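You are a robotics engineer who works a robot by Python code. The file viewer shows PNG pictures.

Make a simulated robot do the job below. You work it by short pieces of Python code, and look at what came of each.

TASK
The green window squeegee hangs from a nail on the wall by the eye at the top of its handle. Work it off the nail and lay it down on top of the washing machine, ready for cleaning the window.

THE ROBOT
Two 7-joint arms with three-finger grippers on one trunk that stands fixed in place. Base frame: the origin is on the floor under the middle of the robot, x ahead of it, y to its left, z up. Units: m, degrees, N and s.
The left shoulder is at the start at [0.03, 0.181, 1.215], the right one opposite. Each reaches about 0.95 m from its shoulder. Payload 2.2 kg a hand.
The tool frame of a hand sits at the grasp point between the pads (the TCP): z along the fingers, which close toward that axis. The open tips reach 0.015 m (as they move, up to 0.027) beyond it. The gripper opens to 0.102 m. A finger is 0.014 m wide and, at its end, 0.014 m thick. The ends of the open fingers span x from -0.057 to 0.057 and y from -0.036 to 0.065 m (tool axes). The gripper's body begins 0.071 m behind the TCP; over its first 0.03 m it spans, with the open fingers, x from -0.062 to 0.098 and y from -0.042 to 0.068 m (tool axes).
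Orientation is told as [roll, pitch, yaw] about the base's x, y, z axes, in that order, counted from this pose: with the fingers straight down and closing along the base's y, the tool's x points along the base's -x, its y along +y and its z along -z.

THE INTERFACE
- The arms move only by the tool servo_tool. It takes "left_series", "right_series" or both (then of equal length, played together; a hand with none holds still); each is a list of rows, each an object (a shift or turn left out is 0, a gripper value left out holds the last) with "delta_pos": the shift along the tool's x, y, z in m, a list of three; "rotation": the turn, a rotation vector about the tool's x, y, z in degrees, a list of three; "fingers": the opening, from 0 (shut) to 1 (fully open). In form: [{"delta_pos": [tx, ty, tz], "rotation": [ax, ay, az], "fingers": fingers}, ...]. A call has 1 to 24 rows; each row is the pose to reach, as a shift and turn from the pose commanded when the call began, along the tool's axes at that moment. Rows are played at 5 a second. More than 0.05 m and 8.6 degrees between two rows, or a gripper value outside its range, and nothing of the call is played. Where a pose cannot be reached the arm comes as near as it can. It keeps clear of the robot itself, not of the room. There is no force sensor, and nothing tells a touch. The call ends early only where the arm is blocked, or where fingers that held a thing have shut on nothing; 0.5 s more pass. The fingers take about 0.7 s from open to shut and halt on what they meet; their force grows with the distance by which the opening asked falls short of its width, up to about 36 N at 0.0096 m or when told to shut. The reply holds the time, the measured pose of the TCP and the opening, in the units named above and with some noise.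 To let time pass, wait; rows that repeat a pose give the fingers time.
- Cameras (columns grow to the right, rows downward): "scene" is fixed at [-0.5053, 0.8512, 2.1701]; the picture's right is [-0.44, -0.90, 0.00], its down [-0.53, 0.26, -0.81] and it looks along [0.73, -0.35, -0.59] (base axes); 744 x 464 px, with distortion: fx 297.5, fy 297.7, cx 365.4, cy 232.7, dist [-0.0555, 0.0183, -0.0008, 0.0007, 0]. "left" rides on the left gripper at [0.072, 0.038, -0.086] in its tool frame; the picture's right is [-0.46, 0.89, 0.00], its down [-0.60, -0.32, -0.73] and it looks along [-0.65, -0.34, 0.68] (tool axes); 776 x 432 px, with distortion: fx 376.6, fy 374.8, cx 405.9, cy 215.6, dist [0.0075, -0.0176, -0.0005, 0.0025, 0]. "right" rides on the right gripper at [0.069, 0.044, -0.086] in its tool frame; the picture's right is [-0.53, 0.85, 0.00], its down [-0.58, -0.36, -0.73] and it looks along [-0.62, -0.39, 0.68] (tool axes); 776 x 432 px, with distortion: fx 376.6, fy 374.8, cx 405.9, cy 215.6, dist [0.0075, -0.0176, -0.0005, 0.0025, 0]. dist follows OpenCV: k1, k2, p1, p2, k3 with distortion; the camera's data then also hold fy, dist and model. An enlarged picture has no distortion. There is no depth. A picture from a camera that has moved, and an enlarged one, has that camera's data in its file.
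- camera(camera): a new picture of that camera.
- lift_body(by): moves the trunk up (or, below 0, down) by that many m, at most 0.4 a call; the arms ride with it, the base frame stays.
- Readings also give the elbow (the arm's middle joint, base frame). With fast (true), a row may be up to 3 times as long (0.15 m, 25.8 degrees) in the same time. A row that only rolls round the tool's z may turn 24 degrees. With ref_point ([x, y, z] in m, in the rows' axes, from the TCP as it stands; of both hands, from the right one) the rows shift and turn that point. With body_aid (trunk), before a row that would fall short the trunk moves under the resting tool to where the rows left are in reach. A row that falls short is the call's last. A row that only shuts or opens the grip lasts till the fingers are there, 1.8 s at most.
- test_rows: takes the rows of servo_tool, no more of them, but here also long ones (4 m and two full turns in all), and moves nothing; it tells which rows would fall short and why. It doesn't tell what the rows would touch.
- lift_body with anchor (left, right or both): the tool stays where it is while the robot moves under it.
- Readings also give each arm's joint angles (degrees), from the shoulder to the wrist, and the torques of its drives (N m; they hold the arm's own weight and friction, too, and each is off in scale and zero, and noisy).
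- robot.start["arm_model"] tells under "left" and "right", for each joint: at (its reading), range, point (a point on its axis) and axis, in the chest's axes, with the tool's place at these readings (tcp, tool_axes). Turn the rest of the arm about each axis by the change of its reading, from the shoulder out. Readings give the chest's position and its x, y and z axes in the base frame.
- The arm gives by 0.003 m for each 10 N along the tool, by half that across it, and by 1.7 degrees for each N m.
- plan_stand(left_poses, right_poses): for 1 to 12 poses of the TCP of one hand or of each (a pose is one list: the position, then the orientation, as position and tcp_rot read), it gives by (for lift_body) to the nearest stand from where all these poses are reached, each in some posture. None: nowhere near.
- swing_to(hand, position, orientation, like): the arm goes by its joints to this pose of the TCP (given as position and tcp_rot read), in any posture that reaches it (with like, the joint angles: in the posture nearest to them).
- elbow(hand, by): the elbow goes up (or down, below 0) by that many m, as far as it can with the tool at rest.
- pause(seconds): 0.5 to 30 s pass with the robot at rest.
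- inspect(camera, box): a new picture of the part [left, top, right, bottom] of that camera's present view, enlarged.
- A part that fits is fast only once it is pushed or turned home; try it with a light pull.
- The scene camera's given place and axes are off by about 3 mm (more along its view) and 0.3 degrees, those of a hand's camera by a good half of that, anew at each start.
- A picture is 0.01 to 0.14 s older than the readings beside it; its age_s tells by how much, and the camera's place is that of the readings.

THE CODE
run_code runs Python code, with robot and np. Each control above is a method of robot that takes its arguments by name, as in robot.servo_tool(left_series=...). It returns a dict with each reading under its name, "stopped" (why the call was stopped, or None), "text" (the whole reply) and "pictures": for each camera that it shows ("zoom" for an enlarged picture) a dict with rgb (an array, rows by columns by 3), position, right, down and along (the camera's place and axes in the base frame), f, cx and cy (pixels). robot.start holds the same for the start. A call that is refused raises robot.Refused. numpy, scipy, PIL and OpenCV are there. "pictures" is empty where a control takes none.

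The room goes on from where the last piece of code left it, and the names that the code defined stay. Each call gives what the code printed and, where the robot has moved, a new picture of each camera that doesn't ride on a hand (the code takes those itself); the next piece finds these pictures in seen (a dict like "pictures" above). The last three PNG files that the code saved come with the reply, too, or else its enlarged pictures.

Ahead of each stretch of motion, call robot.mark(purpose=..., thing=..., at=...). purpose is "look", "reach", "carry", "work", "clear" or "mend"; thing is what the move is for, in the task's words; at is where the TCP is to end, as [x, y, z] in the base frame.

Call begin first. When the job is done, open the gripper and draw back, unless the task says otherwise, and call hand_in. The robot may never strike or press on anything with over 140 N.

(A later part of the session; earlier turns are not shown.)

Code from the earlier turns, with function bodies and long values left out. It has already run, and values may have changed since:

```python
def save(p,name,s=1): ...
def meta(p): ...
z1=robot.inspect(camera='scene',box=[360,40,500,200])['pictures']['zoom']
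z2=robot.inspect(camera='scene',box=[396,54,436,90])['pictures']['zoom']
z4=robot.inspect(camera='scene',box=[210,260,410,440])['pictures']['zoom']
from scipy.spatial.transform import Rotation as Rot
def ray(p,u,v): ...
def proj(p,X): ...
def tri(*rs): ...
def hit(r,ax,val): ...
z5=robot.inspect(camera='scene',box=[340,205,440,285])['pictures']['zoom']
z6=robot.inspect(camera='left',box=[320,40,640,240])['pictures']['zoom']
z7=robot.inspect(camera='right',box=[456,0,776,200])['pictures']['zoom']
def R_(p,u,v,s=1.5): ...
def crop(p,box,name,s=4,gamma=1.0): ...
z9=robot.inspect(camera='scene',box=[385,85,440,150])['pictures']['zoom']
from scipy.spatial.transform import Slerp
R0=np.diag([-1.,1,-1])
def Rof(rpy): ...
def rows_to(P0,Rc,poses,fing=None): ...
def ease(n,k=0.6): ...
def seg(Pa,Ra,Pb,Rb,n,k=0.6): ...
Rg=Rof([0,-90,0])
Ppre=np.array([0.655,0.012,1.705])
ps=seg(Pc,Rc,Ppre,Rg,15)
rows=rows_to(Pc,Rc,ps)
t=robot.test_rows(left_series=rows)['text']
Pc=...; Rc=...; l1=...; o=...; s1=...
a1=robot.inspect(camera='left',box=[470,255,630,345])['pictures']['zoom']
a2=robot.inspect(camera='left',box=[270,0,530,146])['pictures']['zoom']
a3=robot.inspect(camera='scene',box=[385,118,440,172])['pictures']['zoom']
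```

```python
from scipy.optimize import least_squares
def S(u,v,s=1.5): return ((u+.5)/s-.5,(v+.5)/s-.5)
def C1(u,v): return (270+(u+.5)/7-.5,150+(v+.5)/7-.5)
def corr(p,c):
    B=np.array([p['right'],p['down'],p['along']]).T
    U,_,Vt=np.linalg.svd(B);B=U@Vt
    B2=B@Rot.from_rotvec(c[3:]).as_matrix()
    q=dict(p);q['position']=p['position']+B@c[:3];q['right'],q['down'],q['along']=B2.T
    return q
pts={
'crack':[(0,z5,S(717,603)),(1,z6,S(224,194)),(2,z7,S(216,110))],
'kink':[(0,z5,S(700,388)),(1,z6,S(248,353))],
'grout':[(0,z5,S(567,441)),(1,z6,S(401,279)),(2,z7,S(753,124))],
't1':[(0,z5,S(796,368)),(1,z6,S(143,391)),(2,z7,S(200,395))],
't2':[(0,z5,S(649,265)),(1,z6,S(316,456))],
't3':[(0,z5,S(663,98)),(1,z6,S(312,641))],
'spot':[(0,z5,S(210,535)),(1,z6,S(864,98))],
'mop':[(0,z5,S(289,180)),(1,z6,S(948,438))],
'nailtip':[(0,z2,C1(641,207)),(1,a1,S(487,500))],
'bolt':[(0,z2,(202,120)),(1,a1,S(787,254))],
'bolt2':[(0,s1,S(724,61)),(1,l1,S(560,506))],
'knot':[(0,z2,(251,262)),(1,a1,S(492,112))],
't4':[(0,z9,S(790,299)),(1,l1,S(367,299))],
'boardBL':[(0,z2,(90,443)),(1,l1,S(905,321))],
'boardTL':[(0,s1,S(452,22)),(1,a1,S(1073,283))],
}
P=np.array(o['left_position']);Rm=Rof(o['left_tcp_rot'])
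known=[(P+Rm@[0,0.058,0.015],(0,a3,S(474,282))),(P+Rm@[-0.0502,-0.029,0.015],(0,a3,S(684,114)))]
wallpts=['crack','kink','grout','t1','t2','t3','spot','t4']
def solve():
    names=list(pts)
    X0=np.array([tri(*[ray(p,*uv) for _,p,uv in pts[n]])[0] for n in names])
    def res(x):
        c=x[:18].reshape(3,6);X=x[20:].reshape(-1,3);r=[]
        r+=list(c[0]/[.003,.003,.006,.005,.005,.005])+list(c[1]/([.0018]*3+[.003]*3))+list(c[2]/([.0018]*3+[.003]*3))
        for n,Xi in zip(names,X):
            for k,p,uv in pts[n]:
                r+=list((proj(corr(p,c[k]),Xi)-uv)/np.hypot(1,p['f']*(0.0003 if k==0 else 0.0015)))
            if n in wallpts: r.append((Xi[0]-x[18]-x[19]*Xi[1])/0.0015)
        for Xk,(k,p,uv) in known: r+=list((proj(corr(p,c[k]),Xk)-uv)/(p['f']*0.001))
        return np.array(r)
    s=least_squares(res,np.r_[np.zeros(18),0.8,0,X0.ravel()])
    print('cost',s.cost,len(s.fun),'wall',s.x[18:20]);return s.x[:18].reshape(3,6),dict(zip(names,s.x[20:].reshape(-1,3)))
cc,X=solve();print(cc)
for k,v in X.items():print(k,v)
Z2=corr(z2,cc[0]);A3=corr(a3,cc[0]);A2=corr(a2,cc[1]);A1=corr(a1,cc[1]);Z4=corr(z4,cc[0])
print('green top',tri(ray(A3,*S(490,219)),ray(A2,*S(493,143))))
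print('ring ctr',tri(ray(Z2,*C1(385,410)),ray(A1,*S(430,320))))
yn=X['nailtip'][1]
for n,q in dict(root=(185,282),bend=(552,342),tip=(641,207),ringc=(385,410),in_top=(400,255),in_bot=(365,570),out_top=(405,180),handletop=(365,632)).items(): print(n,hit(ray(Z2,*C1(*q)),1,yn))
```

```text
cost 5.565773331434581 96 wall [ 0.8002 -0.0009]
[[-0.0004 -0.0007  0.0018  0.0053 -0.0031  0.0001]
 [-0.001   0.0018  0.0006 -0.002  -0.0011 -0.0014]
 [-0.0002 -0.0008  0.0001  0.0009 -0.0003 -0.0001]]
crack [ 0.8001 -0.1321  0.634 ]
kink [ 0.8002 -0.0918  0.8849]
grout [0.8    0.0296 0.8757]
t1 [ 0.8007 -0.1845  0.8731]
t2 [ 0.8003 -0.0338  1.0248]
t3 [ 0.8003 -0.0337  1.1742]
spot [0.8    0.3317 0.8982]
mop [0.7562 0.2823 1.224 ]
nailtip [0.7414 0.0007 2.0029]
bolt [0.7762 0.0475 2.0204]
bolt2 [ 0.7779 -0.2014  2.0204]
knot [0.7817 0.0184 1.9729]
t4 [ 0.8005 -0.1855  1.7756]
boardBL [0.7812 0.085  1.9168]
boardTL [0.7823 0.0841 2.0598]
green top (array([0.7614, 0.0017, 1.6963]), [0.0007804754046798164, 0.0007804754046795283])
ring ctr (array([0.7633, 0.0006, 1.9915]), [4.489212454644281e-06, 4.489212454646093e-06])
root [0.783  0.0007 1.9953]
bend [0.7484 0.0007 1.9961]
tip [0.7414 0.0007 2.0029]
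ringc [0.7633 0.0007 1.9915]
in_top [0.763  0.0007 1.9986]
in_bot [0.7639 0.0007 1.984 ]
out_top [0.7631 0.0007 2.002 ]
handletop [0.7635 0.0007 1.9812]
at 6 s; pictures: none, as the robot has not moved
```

```python
Z9=corr(z9,cc[0]);L1=corr(l1,cc[1])
def plane(p,a,b):
    o_,d1=ray(p,*a);_,d2=ray(p,*b);n=np.cross(d1,d2);return o_,n/np.linalg.norm(n)
def onplane(r,pl): return r[0]+r[1]*((pl[0]-r[0])@pl[1])/(r[1]@pl[1])
pl=plane(Z9,S(492,374),S(316,628))
for q in [(910,5),(850,210),(770,485)]: print('cord',onplane(ray(A2,*S(*q)),pl))
pl=plane(Z9,S(543,316),S(705,152))
for q in [(636,225),(570,330)]: print('cord',onplane(ray(L1,*S(*q)),pl))
ax=np.array([0.7616,0.0016,1.72])
for a,b in [((441,212),(700,650)),((572,125),(845,650)),((270,0),(393,205)),((553,0),(590,78))]:
    pl=plane(A2,S(*a),S(*b));print('edge dist',(ax-pl[0])@pl[1],pl[1])
for a,b in [((484,10),(470,210)),((531,10),(513,212)),((459,220),(449,360)),((522,222),(510,365))]:
    pl=plane(A3,S(*a),S(*b));print('edge dist scene',(ax-pl[0])@pl[1],pl[1])
for n,q,x in [('sleeve bottom',(480,365),.7614),('head L top front',(283,576),.754),('head L bot front',(283,612),.754),('head R top front',(657,502),.754),('blade L',(268,638),.761),('head L top back',(267,564),.768)]: print(n,hit(ray(A3,*S(*q)),0,x))
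for h in (0.8,0.85,0.9):
    print(h,[hit(ray(Z4,*q),2,h)[:2] for q in [(207,148),(421,76),(525,280),(250,384),(497,271)]])
```

```text
cord [0.7799 0.0472 1.7117]
cord [0.7794 0.0324 1.7302]
cord [0.7784 0.0079 1.7606]
cord [ 0.7783 -0.0162  1.7847]
cord [ 0.7793 -0.081   1.834 ]
edge dist -0.00950535853131436 [-0.2746 -0.9616 -0.0021]
edge dist 0.008035866502447522 [-0.191  -0.9816  0.0018]
edge dist -0.013908416596721417 [-0.2925 -0.9562 -0.0099]
edge dist 0.011543444145294665 [-0.1641 -0.9862 -0.0218]
edge dist scene -0.009017383624909307 [ 0.5506  0.8347 -0.007 ]
edge dist scene 0.00834026127975341 [0.5631 0.8264 0.0054]
edge dist scene -0.013036845790742694 [ 0.5492  0.8357 -0.004 ]
edge dist scene 0.01209075787405092 [ 0.5635  0.8261 -0.0013]
sleeve bottom [0.7614 0.0017 1.6364]
head L top front [0.754  0.0948 1.565 ]
head L bot front [0.754  0.0939 1.5492]
head R top front [ 0.754  -0.0893  1.5648]
blade L [0.761  0.0963 1.5355]
head L top back [0.768  0.0944 1.565 ]
0.8 [array([0.7629, 1.0163]), array([0.7581, 0.5027]), array([0.1693, 0.5042]), array([0.211 , 1.0138]), array([0.2094, 0.5452])]
0.85 [array([0.7167, 1.0102]), array([0.712 , 0.5154]), array([0.1447, 0.5169]), array([0.185 , 1.0078]), array([0.1833, 0.5564])]
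0.9 [array([0.6704, 1.0042]), array([0.666 , 0.5281]), array([0.1202, 0.5295]), array([0.1589, 1.0019]), array([0.1573, 0.5675])]
at 6 s; pictures: none, as the robot has not moved
```

```python
Pg=np.array([0.7475,-0.0036,1.725])
robot.mark(purpose='reach',thing='green window squeegee',at=Pg.tolist())
Pc=np.array(o['left_position'])
n=7;s=ease(n)
ps=[]
for a in s:
    b=min(1,a*1.6);p=Pc*(1-b)+Pg*b;p[0]=Pc[0]*(1-a)+Pg[0]*a;ps.append((p,Rg))
o=robot.servo_tool(left_series=rows_to(Pc,Rg,ps,0.7));print(o['text'])
l2=robot.camera(camera='left')['pictures']['left'];save(l2,'l2.png',1.5);print(meta(l2))
s2=robot.inspect(camera='scene',box=[385,110,440,164])['pictures']['zoom'];save(s2,'s2.png',1.5)
```

```text
clock: 8.4
left_position: [0.7464, -0.0015, 1.7263]
left_tcp_rot: [60.9, -89.9, -60.8]
left_width: 0.069
left_joint angles: [-32.4, 29.2, 3.8, 62.0, -97.9, 32.7, 79.2]
left_joint torques: [-6.3, -18.36, -14.8, -8.71, -0.97, -0.32, 0.06]
left_elbow: [0.2205, 0.1714, 1.6573]
right_position: [0.554, -0.1818, 1.3654]
right_tcp_rot: [0.0, 0.2, 0.0]
right_width: 0.0994
right_joint angles: [-9.9, 16.6, 16.0, 75.2, -20.3, 76.6, 15.4]
right_joint torques: [-6.08, -15.97, -16.25, -8.66, 0.18, 0.39, -0.09]
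right_elbow: [0.2152, -0.2607, 1.6438]
left joints allow a turn about the tool's z of: [250.0, -120.0]
trunk travel left (down, up): [-0.419, 0.121]
chest position: [0.0048, -0.0003, 1.3331]
chest axes: [[1.0, 0.0, -0.0033], [0.0, 1.0, 0.0006], [0.0033, -0.0006, 1.0]]
{'position': array([0.6623, 0.0355, 1.654 ]), 'right': array([0.0016, 0.8849, 0.4658]), 'down': array([-0.7306, -0.317 ,  0.6047]), 'along': array([ 0.6829, -0.3412,  0.646 ]), 'f': 376.6, 'cx': 405.9, 'cy': 215.6, 'fy': 374.8, 'dist': array([ 0.0075, -0.0176, -0.0005,  0.0025,  0.    ]), 'model': 'radial', 'age_s': 0.044, 'rgb': (432, 776, 3)}
at 8 s; pictures: scene, l2.png, s2.png
```

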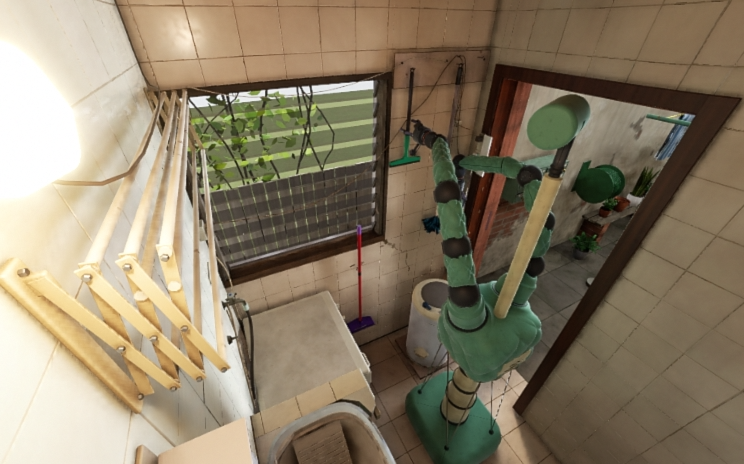

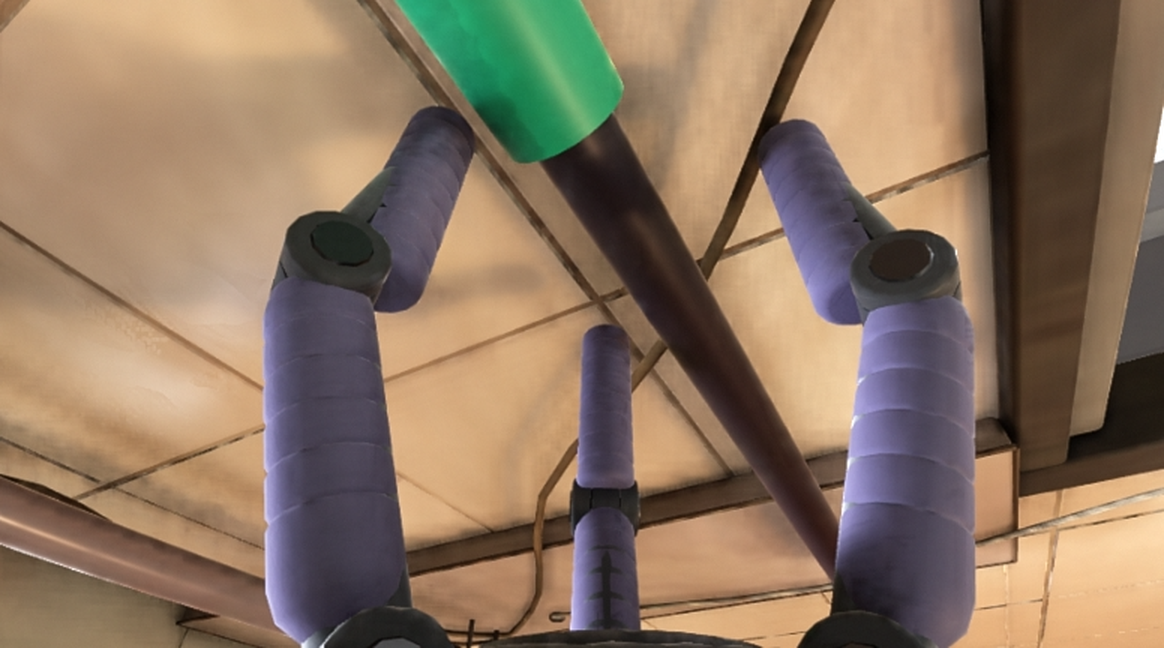

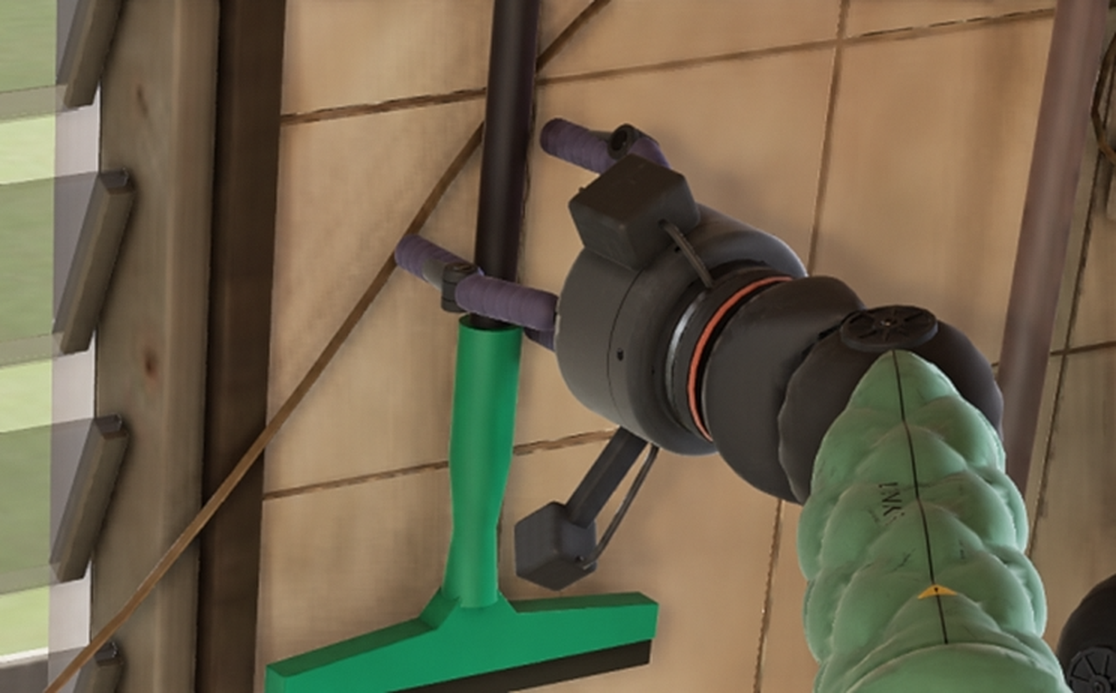

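```python
L2=corr(l2,cc[1]);S2=corr(s2,cc[0])
P=np.array(o['left_position'])
pls=[plane(L2,S(540,163),S(830,575)),plane(L2,S(613,115),S(838,520))]
for pl in pls: print((ax-pl[0])@pl[1],pl[1])
A=np.array([pl[1][:2] for pl in pls]);b=np.array([pl[0]@pl[1]-pl[1][2]*1.726+sg*0.0087 for pl,sg in zip(pls,(-1,1))])
h=np.linalg.solve(A,b);print('handle',h,h-P[:2])
print('tip +y',tri(ray(L2,*S(787,139)),ray(S2,*S(405,250))))
print('tip up',tri(ray(L2,*S(606,334)),ray(S2,*S(550,135))))
print('green',tri(ray(L2,*S(565,120)),ray(S2,*S(491,321))))
for i in range(3):
    q=robot.camera(camera='left');print(q['pictures']['left']['position'],q.get('left_position'))
```

```text
-0.007742588259466104 [-0.3783 -0.9256  0.0056]
0.008881458827322386 [-0.2268 -0.9739  0.0038]
handle [0.7665 0.0007] [0.0201 0.0022]
tip +y (array([0.7717, 0.0384, 1.7261]), [6.805475546539216e-05, 6.805475546558157e-05])
tip up (array([ 0.771 , -0.0246,  1.7628]), [0.00038000667539264617, 0.0003800066753925266])
green (array([0.7609, 0.0024, 1.6962]), [2.708664991292284e-06, 2.7086649914525644e-06])
[0.6623 0.0355 1.654 ] None
[0.6623 0.0355 1.654 ] None
[0.6623 0.0355 1.654 ] None
at 8 s; pictures: none, as the robot has not moved
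```

```python
robot.mark(purpose='reach',thing='green window squeegee',at=[0.7475,-0.003,1.726])
d=(Rg.T@np.array([0.001,-0.0015,0])).tolist()
o=robot.servo_tool(left_series=[{'delta_pos':d,'fingers':0.45},{'delta_pos':d,'fingers':0.0}]);print(o['text'])
l3=robot.camera(camera='left')['pictures']['left'];save(l3,'l3.png',1.5)
s3=robot.inspect(camera='scene',box=[396,54,436,90])['pictures']['zoom'];crop(s3,(270,150,400,270),'c3.png',7,0.6)
s4=robot.inspect(camera='scene',box=[385,118,440,172])['pictures']['zoom'];save(s4,'s4.png',1.5)
```

```text
clock: 9.4
left_position: [0.7478, -0.0031, 1.7253]
left_tcp_rot: [-155.5, -89.9, 155.4]
left_width: 0.0247
left_joint angles: [-32.5, 29.5, 3.7, 61.5, -97.9, 32.8, 79.2]
left_joint torques: [-6.86, -17.28, -14.66, -8.43, -0.86, -0.27, -0.08]
left_elbow: [0.22, 0.1679, 1.6563]
right_position: [0.5539, -0.1815, 1.3654]
right_tcp_rot: [0.0, 0.2, 0.0]
right_width: 0.0994
right_joint angles: [-9.9, 16.6, 16.0, 75.2, -20.3, 76.6, 15.4]
right_joint torques: [-6.25, -15.78, -16.03, -8.83, 0.13, 0.31, -0.07]
right_elbow: [0.216, -0.2586, 1.646]
left joints allow a turn about the tool's z of: [250.0, -120.0]
trunk travel left (down, up): [-0.419, 0.121]
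chest position: [0.0045, -0.0001, 1.3331]
chest axes: [[1.0, 0.0, -0.0031], [0.0, 1.0, 0.0005], [0.0031, -0.0005, 1.0]]
at 9 s; pictures: scene, l3.png, c3.png, s4.png
```

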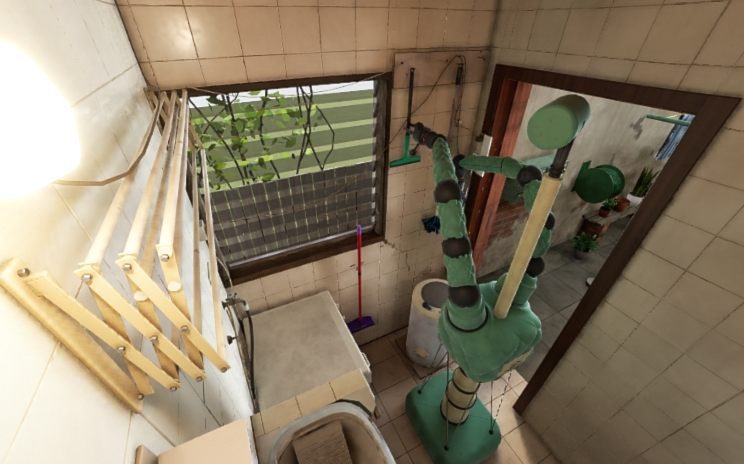

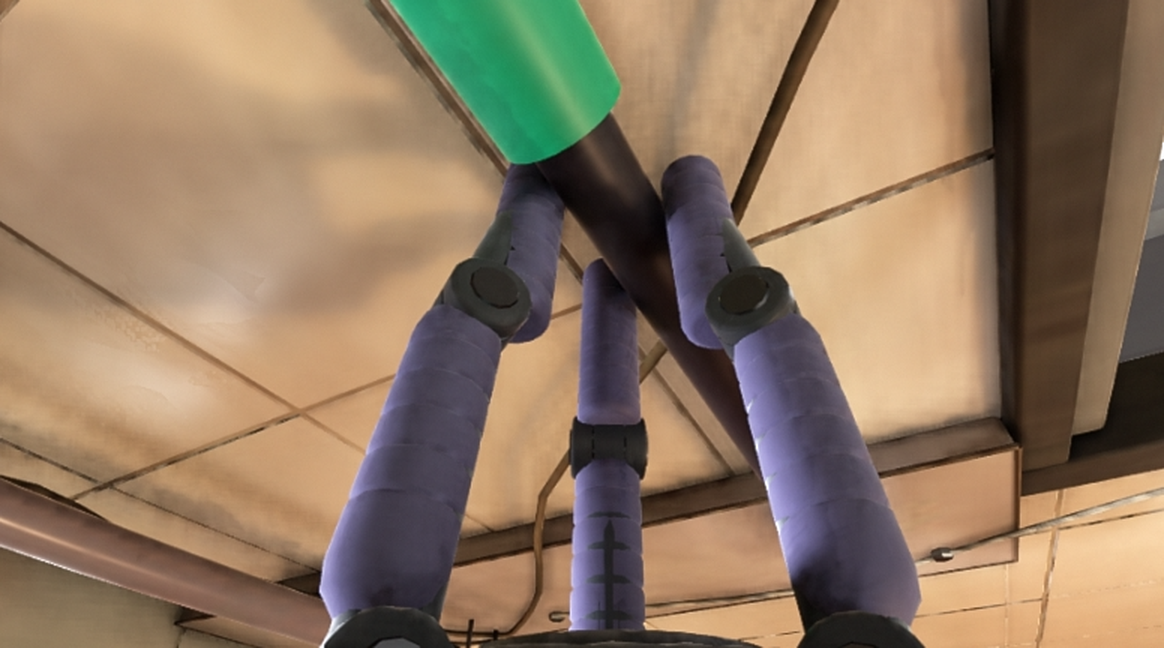

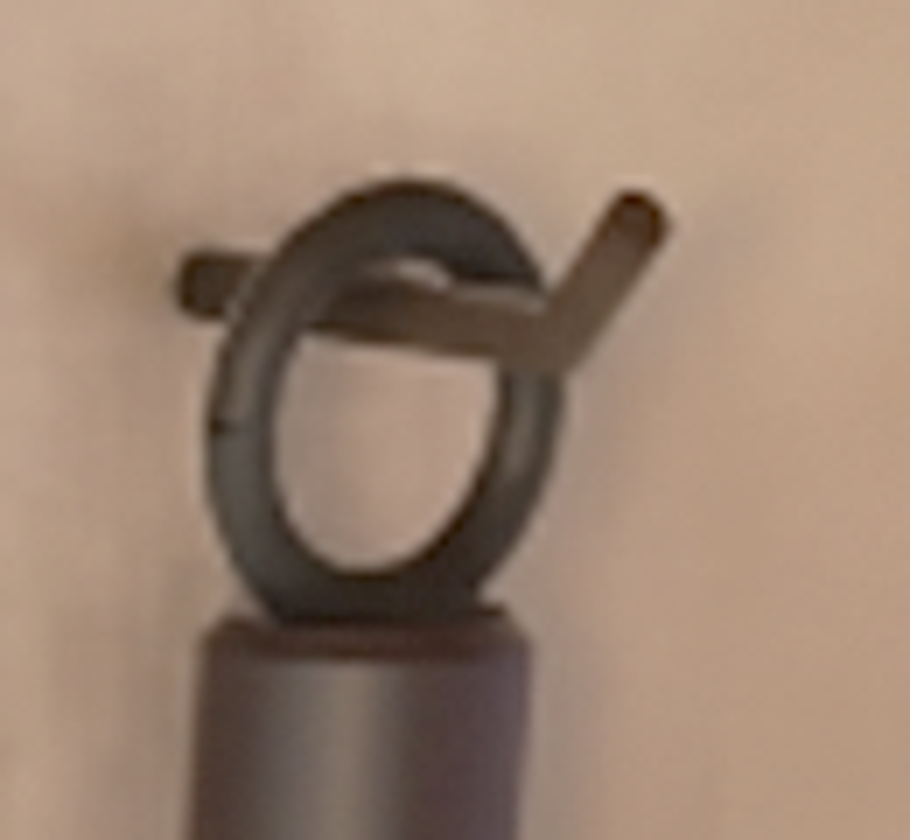

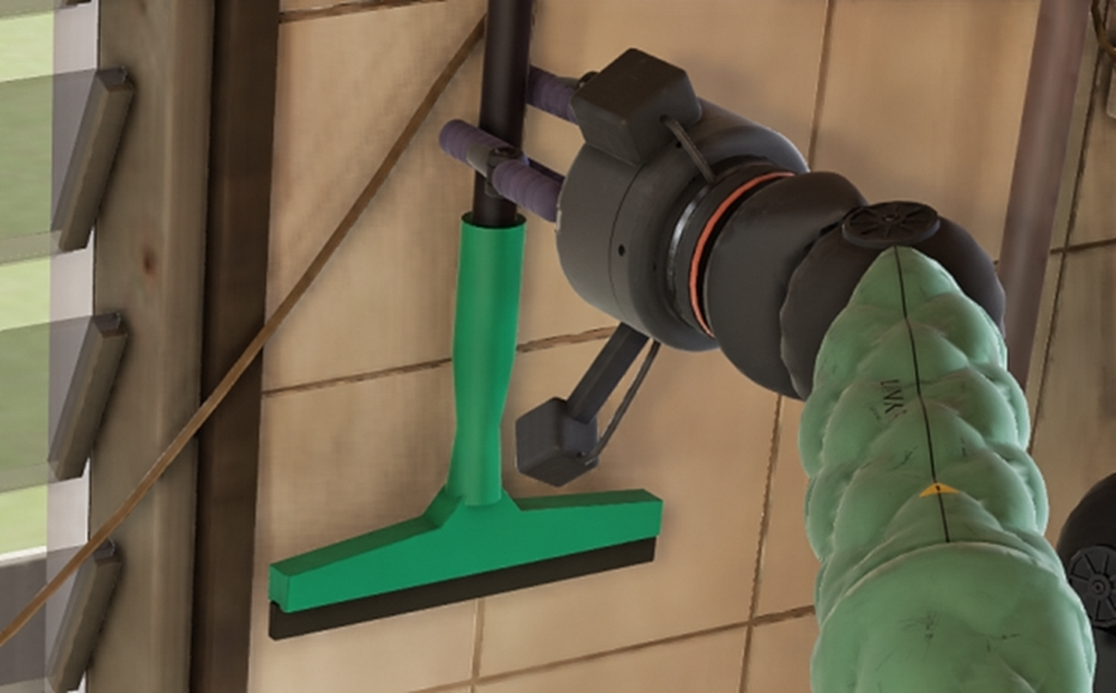

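```python
Pgrip=np.array(o['left_position'])
robot.mark(purpose='work',thing='green window squeegee',at=(Pgrip+[-0.012,0,0.0062]).tolist())
ds=[[0,0,0.002],[-0.001,0,0.0045],[-0.004,0,0.0055],[-0.008,0,0.006],[-0.012,0,0.0062]]
o=robot.servo_tool(left_series=[{'delta_pos':(Rg.T@np.array(d)).tolist()} for d in ds]);print(o['text'])
s3=robot.inspect(camera='scene',box=[396,54,436,90])['pictures']['zoom'];crop(s3,(270,140,400,260),'c3.png',7,0.6)
l4=robot.camera(camera='left')['pictures']['left'];save(l4,'l4.png',1.5)
```

```text
clock: 10.9
left_position: [0.7367, -0.0033, 1.733]
left_tcp_rot: [51.8, -89.8, -51.9]
left_width: 0.0247
left_joint angles: [-33.3, 27.9, 3.9, 62.9, -97.2, 33.7, 78.4]
left_joint torques: [-7.23, -18.88, -15.44, -9.15, -1.09, -0.25, 0.02]
left_elbow: [0.2092, 0.1728, 1.662]
right_position: [0.5542, -0.1817, 1.3653]
right_tcp_rot: [0.0, 0.2, 0.0]
right_width: 0.0994
right_joint angles: [-9.9, 16.6, 16.0, 75.2, -20.3, 76.6, 15.4]
right_joint torques: [-6.25, -16.1, -16.14, -8.63, 0.09, 0.31, -0.05]
right_elbow: [0.216, -0.2586, 1.646]
left joints allow a turn about the tool's z of: [250.0, -120.0]
trunk travel left (down, up): [-0.419, 0.121]
chest position: [0.0048, -0.0003, 1.3331]
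chest axes: [[1.0, 0.0, -0.0033], [0.0, 1.0, 0.0006], [0.0033, -0.0006, 1.0]]
at 11 s; pictures: scene, c3.png, l4.png
```

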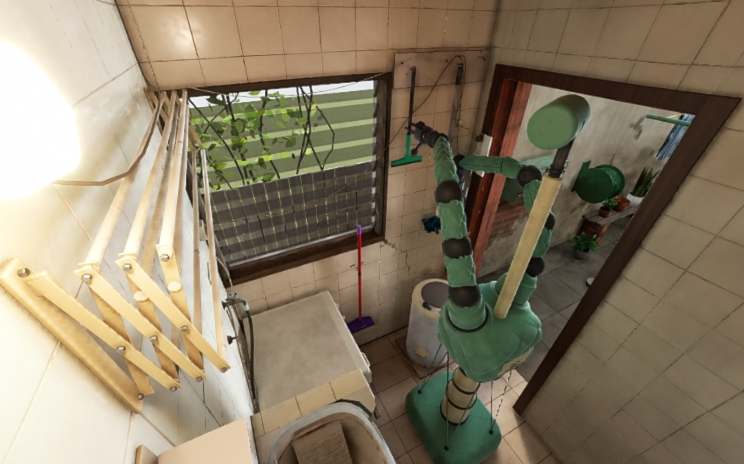

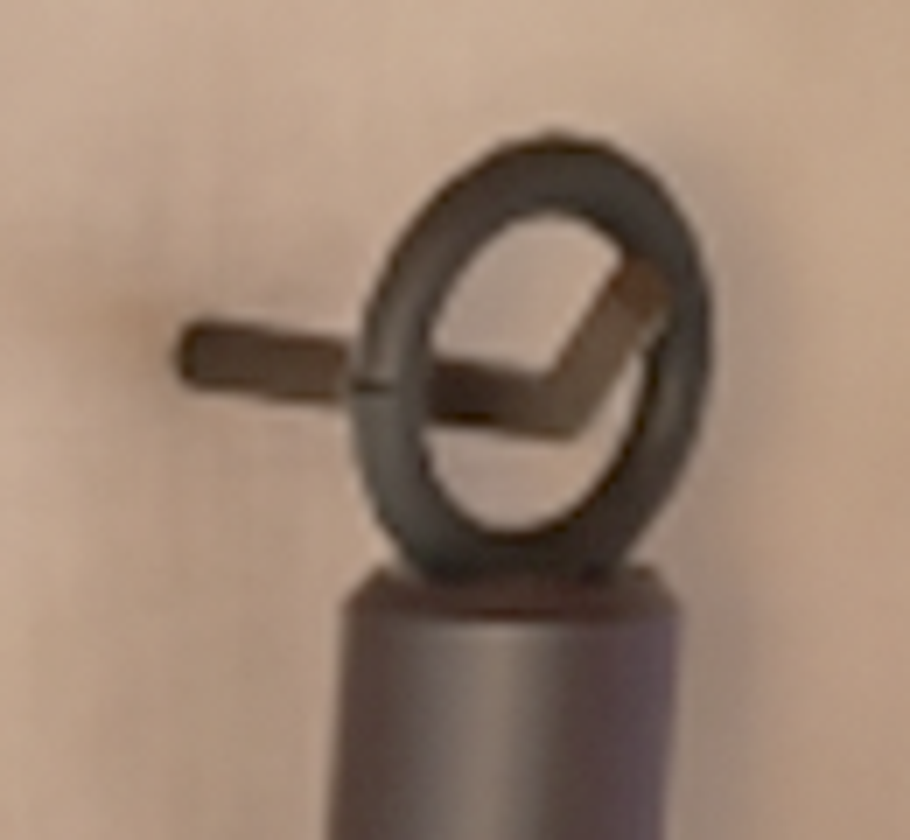

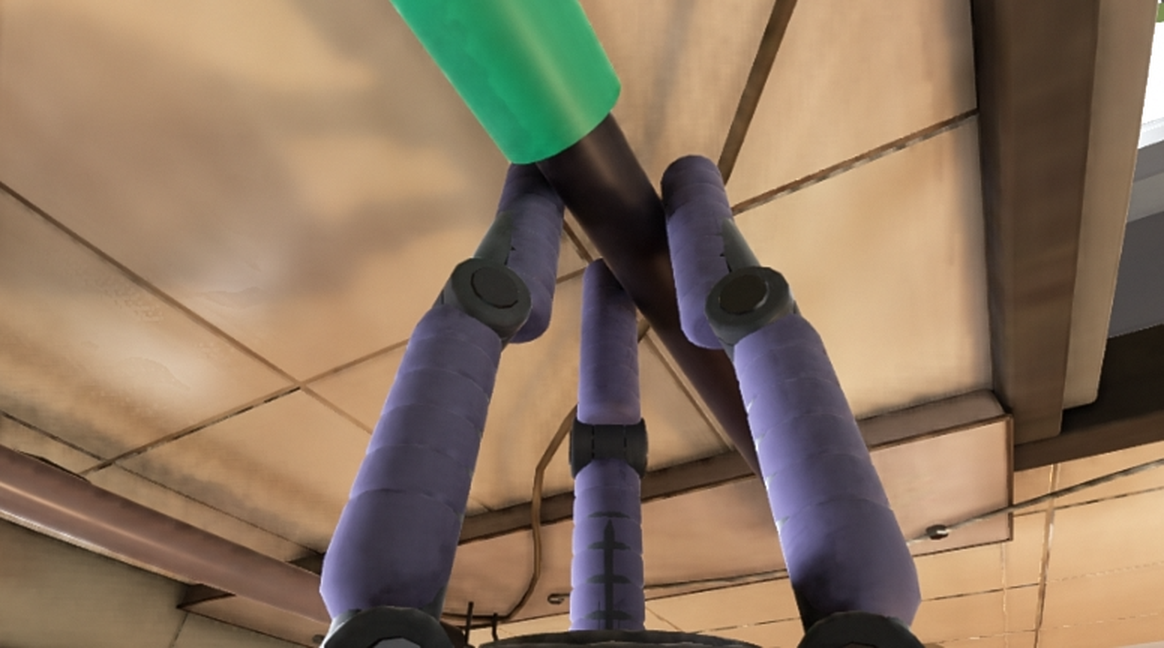

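```python
P=np.array(o['left_position'])
robot.mark(purpose='work',thing='green window squeegee',at=(P+[-0.055,0,0.009]).tolist())
ds=[[-0.003,0,0.0005],[-0.006,0,0.002],[-0.010,0,0.0045],[-0.016,0,0.0065],[-0.027,0,0.008],[-0.042,0,0.009],[-0.055,0,0.009]]
o=robot.servo_tool(left_series=[{'delta_pos':(Rg.T@np.array(d)).tolist()} for d in ds]);print(o['text'])
s3=robot.inspect(camera='scene',box=[396,54,436,90])['pictures']['zoom'];save(s3,'s3.png')
s5=robot.inspect(camera='scene',box=[360,50,500,230])['pictures']['zoom'];save(s5,'s5.png',1.5)
l4=robot.camera(camera='left')['pictures']['left'];save(l4,'l4.png',1.5)
```

```text
clock: 13.0
left_position: [0.6834, -0.005, 1.7413]
left_tcp_rot: [41.5, -89.9, -41.5]
left_width: 0.0247
left_joint angles: [-36.9, 19.0, 7.0, 71.5, -99.8, 37.6, 82.1]
left_joint torques: [-6.33, -16.27, -15.09, -9.11, -1.08, -0.11, -0.06]
left_elbow: [0.1729, 0.1941, 1.6789]
right_position: [0.5549, -0.1814, 1.3672]
right_tcp_rot: [0.0, 0.3, 0.0]
right_width: 0.0994
right_joint angles: [-9.9, 16.7, 16.0, 75.1, -20.3, 76.6, 15.4]
right_joint torques: [-6.4, -16.72, -15.99, -8.21, 0.12, 0.28, -0.02]
right_elbow: [0.216, -0.2586, 1.646]
left joints allow a turn about the tool's z of: [250.0, -90.0]
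trunk travel left (down, up): [-0.419, 0.121]
chest position: [0.0049, -0.0003, 1.3331]
chest axes: [[1.0, 0.0, -0.0034], [0.0, 1.0, 0.0006], [0.0034, -0.0006, 1.0]]
at 13 s; pictures: scene, s3.png, s5.png, l4.png
```

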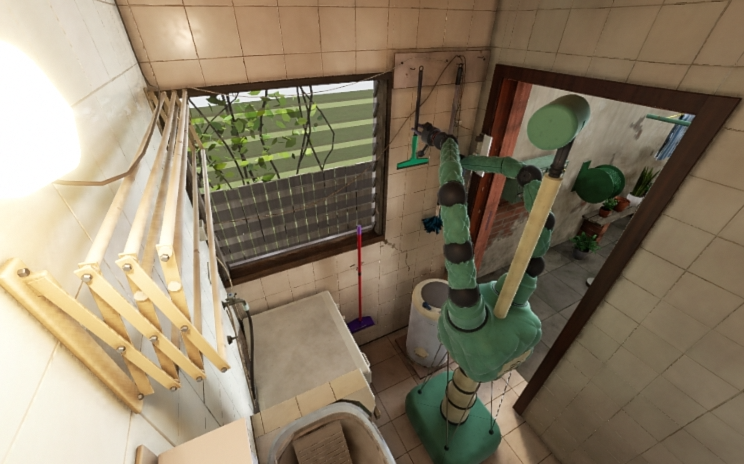

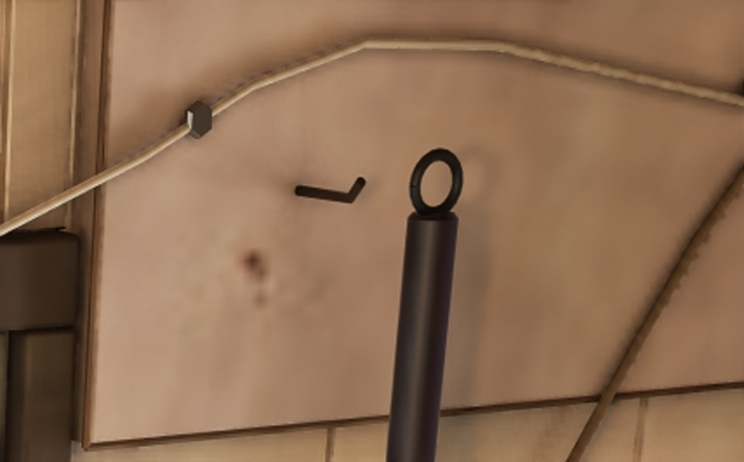

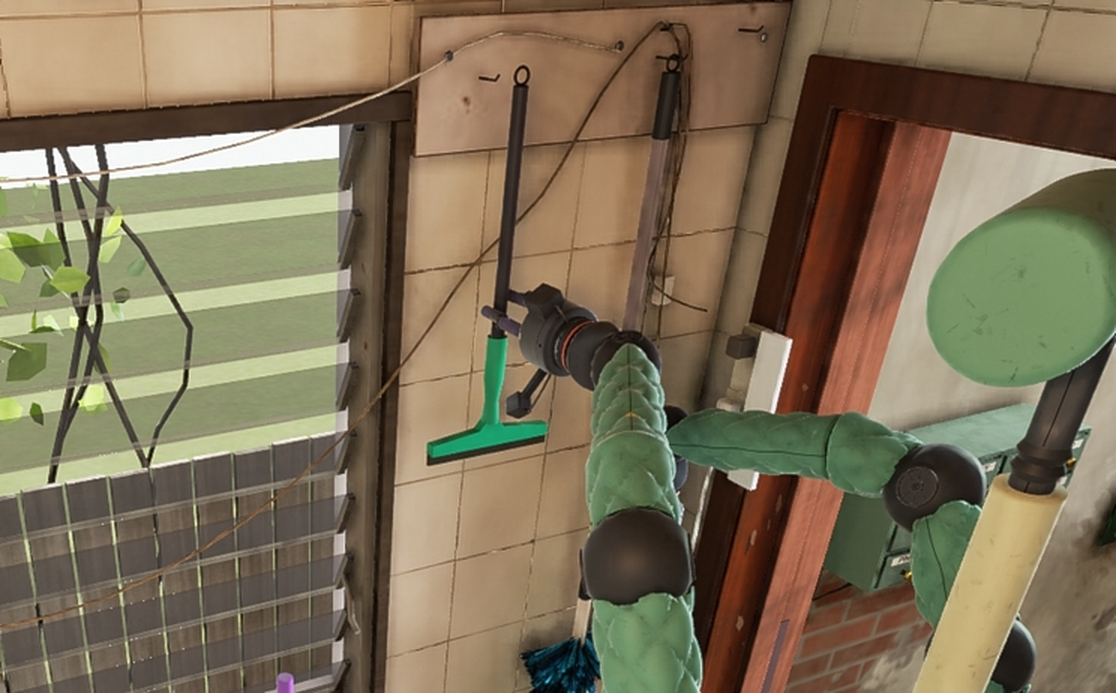

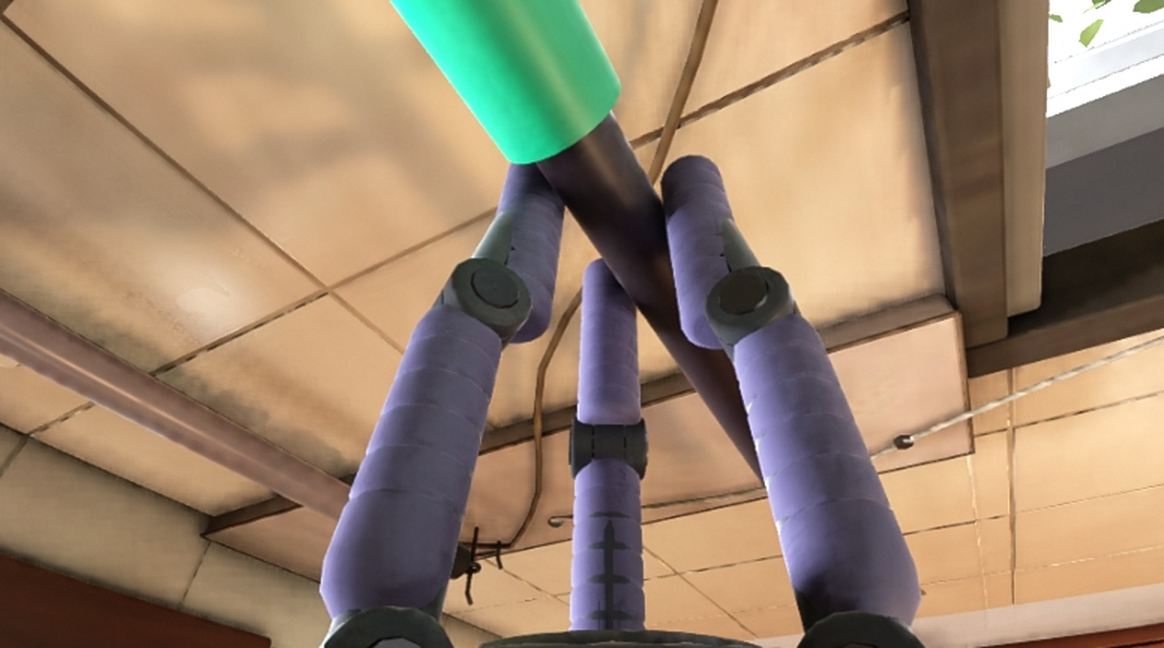

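```python
P=np.array(o['left_position'])
Ph=np.array([0.42,0.66,1.08])
ctrl=np.array([P,[0.50,0.22,1.62],[0.425,0.60,1.36],Ph])
def bez(c,t): return (1-t)**3*c[0]+3*(1-t)**2*t*c[1]+3*(1-t)*t*t*c[2]+t**3*c[3]
tt=np.linspace(0,1,400);B=np.array([bez(ctrl,t) for t in tt]);Ls=np.r_[0,np.cumsum(np.linalg.norm(np.diff(B,axis=0),axis=1))]
w=np.array([.35,.7]+[1]*20+[.7,.35]);s=np.cumsum(w)/w.sum();print(Ls[-1],Ls[-1]/w.sum())
sq=dict(ring=[-0.277,0.004,0.015],bl=[0.19,0.1,0.012],br=[0.19,-0.09,0.012],wrist=[0,0,-0.228])
ps=[]
for a in s:
    t=np.interp(a*Ls[-1],Ls,tt);e=0.4*a+0.6*(3*a*a-2*a**3)
    Rm=Rof([0,-90*(1-e),10*a+12*np.sin(np.pi*a)]);p=bez(ctrl,t);ps.append((p,Rm))
    print(p.round(3),*[(p+Rm@v).round(2) for v in sq.values()])
rows=rows_to(P,Rg,ps)
print(robot.test_rows(left_series=rows)['text'])
w1=robot.inspect(camera='scene',box=[300,280,380,335])['pictures']['zoom'];save(w1,'w1.png',1.5)
w2=robot.inspect(camera='scene',box=[240,285,390,425])['pictures']['zoom'];save(w2,'w2.png',1.5)
```

```text
1.009835773163245 0.04569392638747715
[0.674 0.007 1.735] [0.69 0.01 2.01] [0.68 0.11 1.54] [ 0.69 -0.08  1.54] [0.45 0.   1.74]
[0.657 0.03  1.722] [0.68 0.03 2.  ] [0.66 0.13 1.53] [ 0.67 -0.06  1.53] [0.43 0.02 1.73]
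[0.633 0.064 1.702] [0.67 0.07 1.98] [0.62 0.16 1.51] [ 0.64 -0.03  1.51] [0.41 0.05 1.72]
[0.612 0.099 1.682] [0.66 0.11 1.95] [0.59 0.2  1.49] [0.61 0.01 1.49] [0.39 0.07 1.71]
[0.592 0.134 1.66 ] [0.66 0.15 1.93] [0.55 0.23 1.47] [0.58 0.04 1.47] [0.37 0.1  1.7 ]
[0.574 0.169 1.637] [0.66 0.19 1.9 ] [0.52 0.26 1.45] [0.55 0.07 1.45] [0.36 0.13 1.7 ]
[0.557 0.204 1.614] [0.66 0.23 1.87] [0.48 0.29 1.43] [0.52 0.1  1.43] [0.35 0.16 1.69]
[0.541 0.239 1.589] [0.67 0.27 1.83] [0.45 0.32 1.41] [0.5  0.14 1.41] [0.34 0.19 1.68]
[0.527 0.274 1.563] [0.67 0.32 1.8 ] [0.42 0.35 1.39] [0.47 0.17 1.39] [0.33 0.22 1.68]
[0.513 0.309 1.537] [0.67 0.36 1.76] [0.39 0.38 1.37] [0.44 0.2  1.37] [0.33 0.26 1.67]
[0.5   0.343 1.51 ] [0.68 0.4  1.71] [0.36 0.41 1.36] [0.42 0.22 1.36] [0.33 0.29 1.66]
[0.489 0.377 1.481] [0.69 0.44 1.67] [0.34 0.44 1.34] [0.39 0.25 1.34] [0.33 0.33 1.64]
[0.478 0.41  1.452] [0.69 0.48 1.62] [0.32 0.46 1.32] [0.37 0.28 1.32] [0.34 0.37 1.63]
[0.468 0.443 1.421] [0.69 0.52 1.57] [0.3  0.49 1.3 ] [0.35 0.31 1.3 ] [0.35 0.4  1.61]
[0.459 0.474 1.389] [0.7  0.55 1.51] [0.28 0.52 1.29] [0.33 0.34 1.29] [0.35 0.44 1.59]
[0.451 0.505 1.356] [0.7  0.58 1.46] [0.26 0.55 1.27] [0.32 0.37 1.27] [0.36 0.48 1.56]
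[0.444 0.534 1.322] [0.7  0.61 1.4 ] [0.25 0.58 1.25] [0.3  0.4  1.25] [0.37 0.51 1.54]
[0.438 0.561 1.286] [0.7  0.64 1.34] [0.24 0.61 1.22] [0.29 0.43 1.22] [0.38 0.55 1.51]
[0.432 0.587 1.248] [0.7  0.66 1.29] [0.23 0.64 1.2 ] [0.28 0.45 1.2 ] [0.39 0.58 1.47]
[0.428 0.61  1.209] [0.7  0.68 1.23] [0.22 0.66 1.17] [0.27 0.48 1.17] [0.4  0.6  1.44]
[0.424 0.631 1.169] [0.69 0.69 1.18] [0.22 0.69 1.14] [0.26 0.5  1.14] [0.41 0.63 1.4 ]
[0.421 0.647 1.126] [0.69 0.71 1.12] [0.22 0.71 1.11] [0.25 0.52 1.11] [0.41 0.65 1.35]
[0.42  0.656 1.096] [0.69 0.71 1.08] [0.22 0.72 1.08] [0.25 0.53 1.08] [0.42 0.66 1.32]
[0.42 0.66 1.08] [0.69 0.71 1.07] [0.22 0.73 1.07] [0.25 0.54 1.07] [0.42 0.66 1.31]
every row is in reach
at 13 s; pictures: scene, w1.png, w2.png
```

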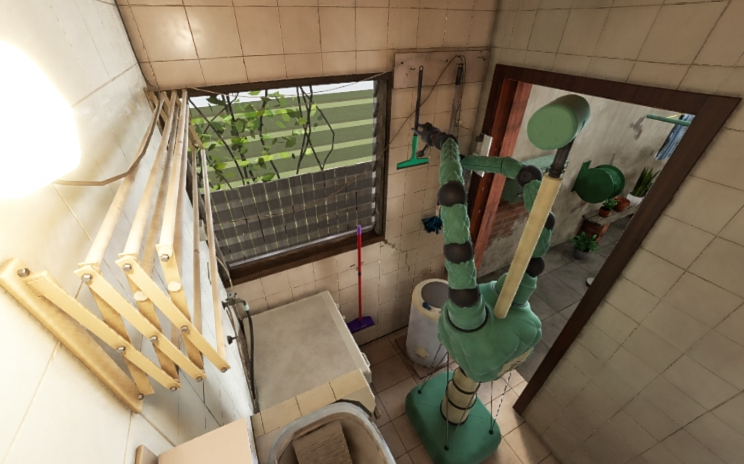

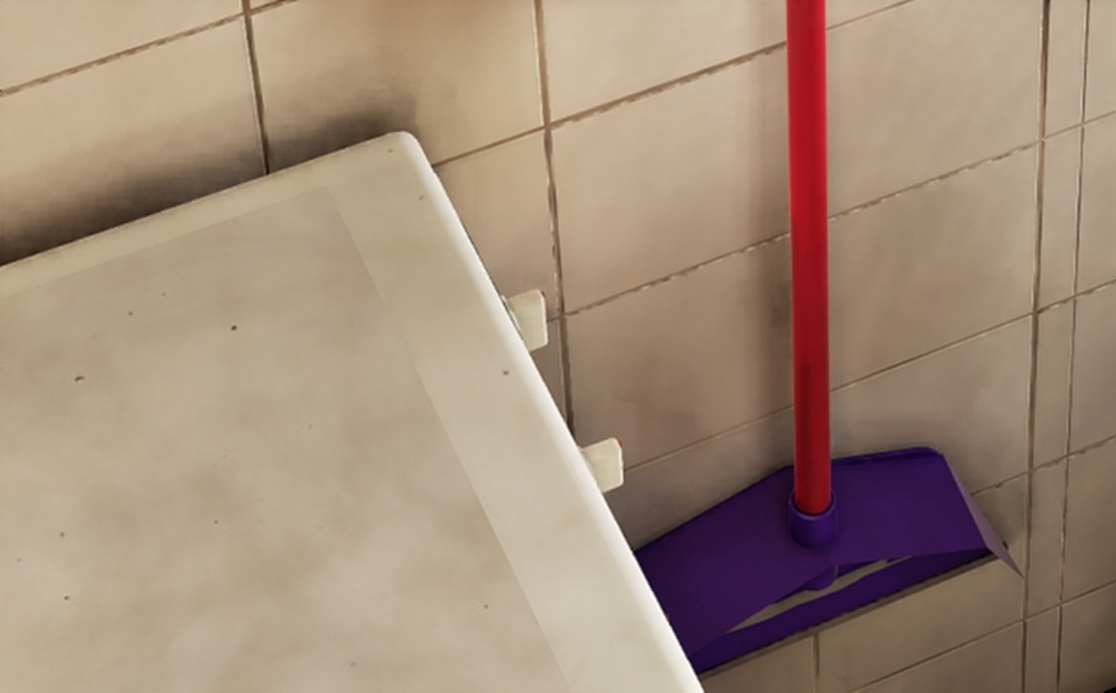

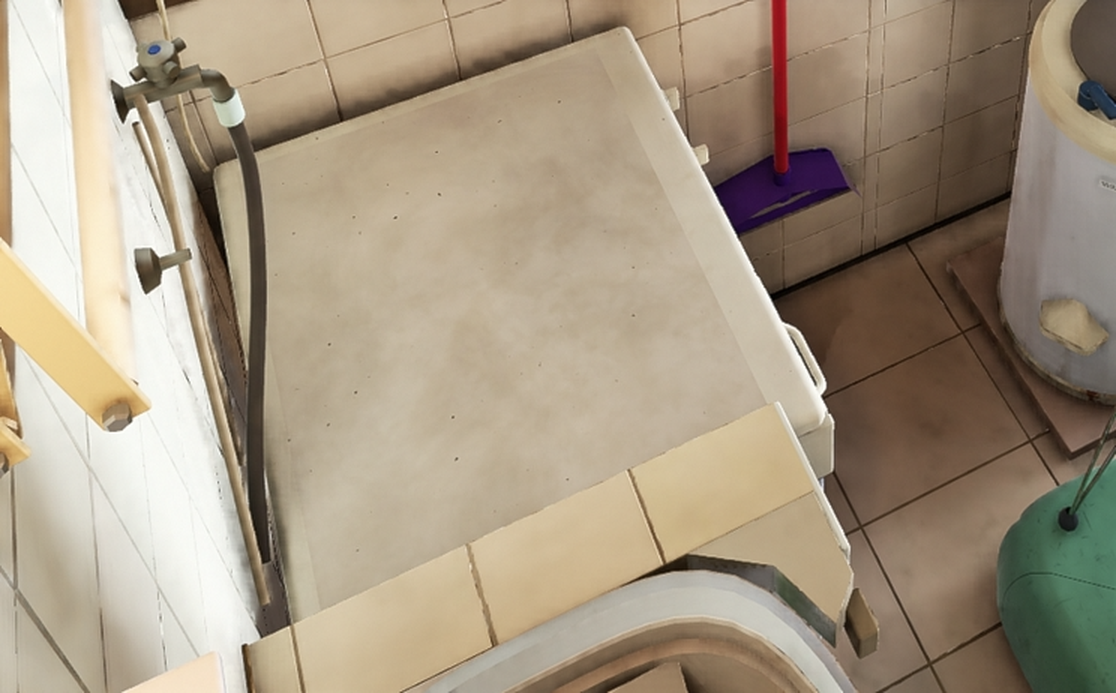

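```python
robot.mark(purpose='carry',thing='green window squeegee',at=Ph.tolist())
o=robot.servo_tool(left_series=rows);print(o['text'])
Rh=ps[-1][1]
l5=robot.camera(camera='left')['pictures']['left'];save(l5,'l5.png',1.5)
w3=robot.inspect(camera='scene',box=[230,240,400,425])['pictures']['zoom'];save(w3,'w3.png',1.5)
```

```text
clock: 19.2
left_position: [0.421, 0.6619, 1.0789]
left_tcp_rot: [0.1, -0.3, 10.1]
left_width: 0.0247
left_joint angles: [49.7, 37.3, 6.3, 72.2, -16.8, 49.5, -30.4]
left_joint torques: [-5.5, -26.65, -16.58, -6.56, -0.09, 0.1, 0.07]
left_elbow: [0.2068, 0.4609, 1.507]
right_position: [0.5532, -0.1788, 1.3666]
right_tcp_rot: [0.0, 0.2, 0.0]
right_width: 0.0994
right_joint angles: [-9.8, 16.7, 16.0, 75.1, -20.3, 76.6, 15.3]
right_joint torques: [-6.38, -16.04, -16.03, -8.52, 0.13, 0.33, -0.07]
right_elbow: [0.216, -0.2586, 1.646]
left joints allow a turn about the tool's z of: [140.0, -200.0]
trunk travel left (down, up): [-0.419, 0.121]
chest position: [0.0039, 0.0018, 1.3336]
chest axes: [[1.0, 0.0, -0.003], [0.0, 1.0, -0.0016], [0.003, 0.0016, 1.0]]
at 19 s; pictures: scene, l5.png, w3.png
```

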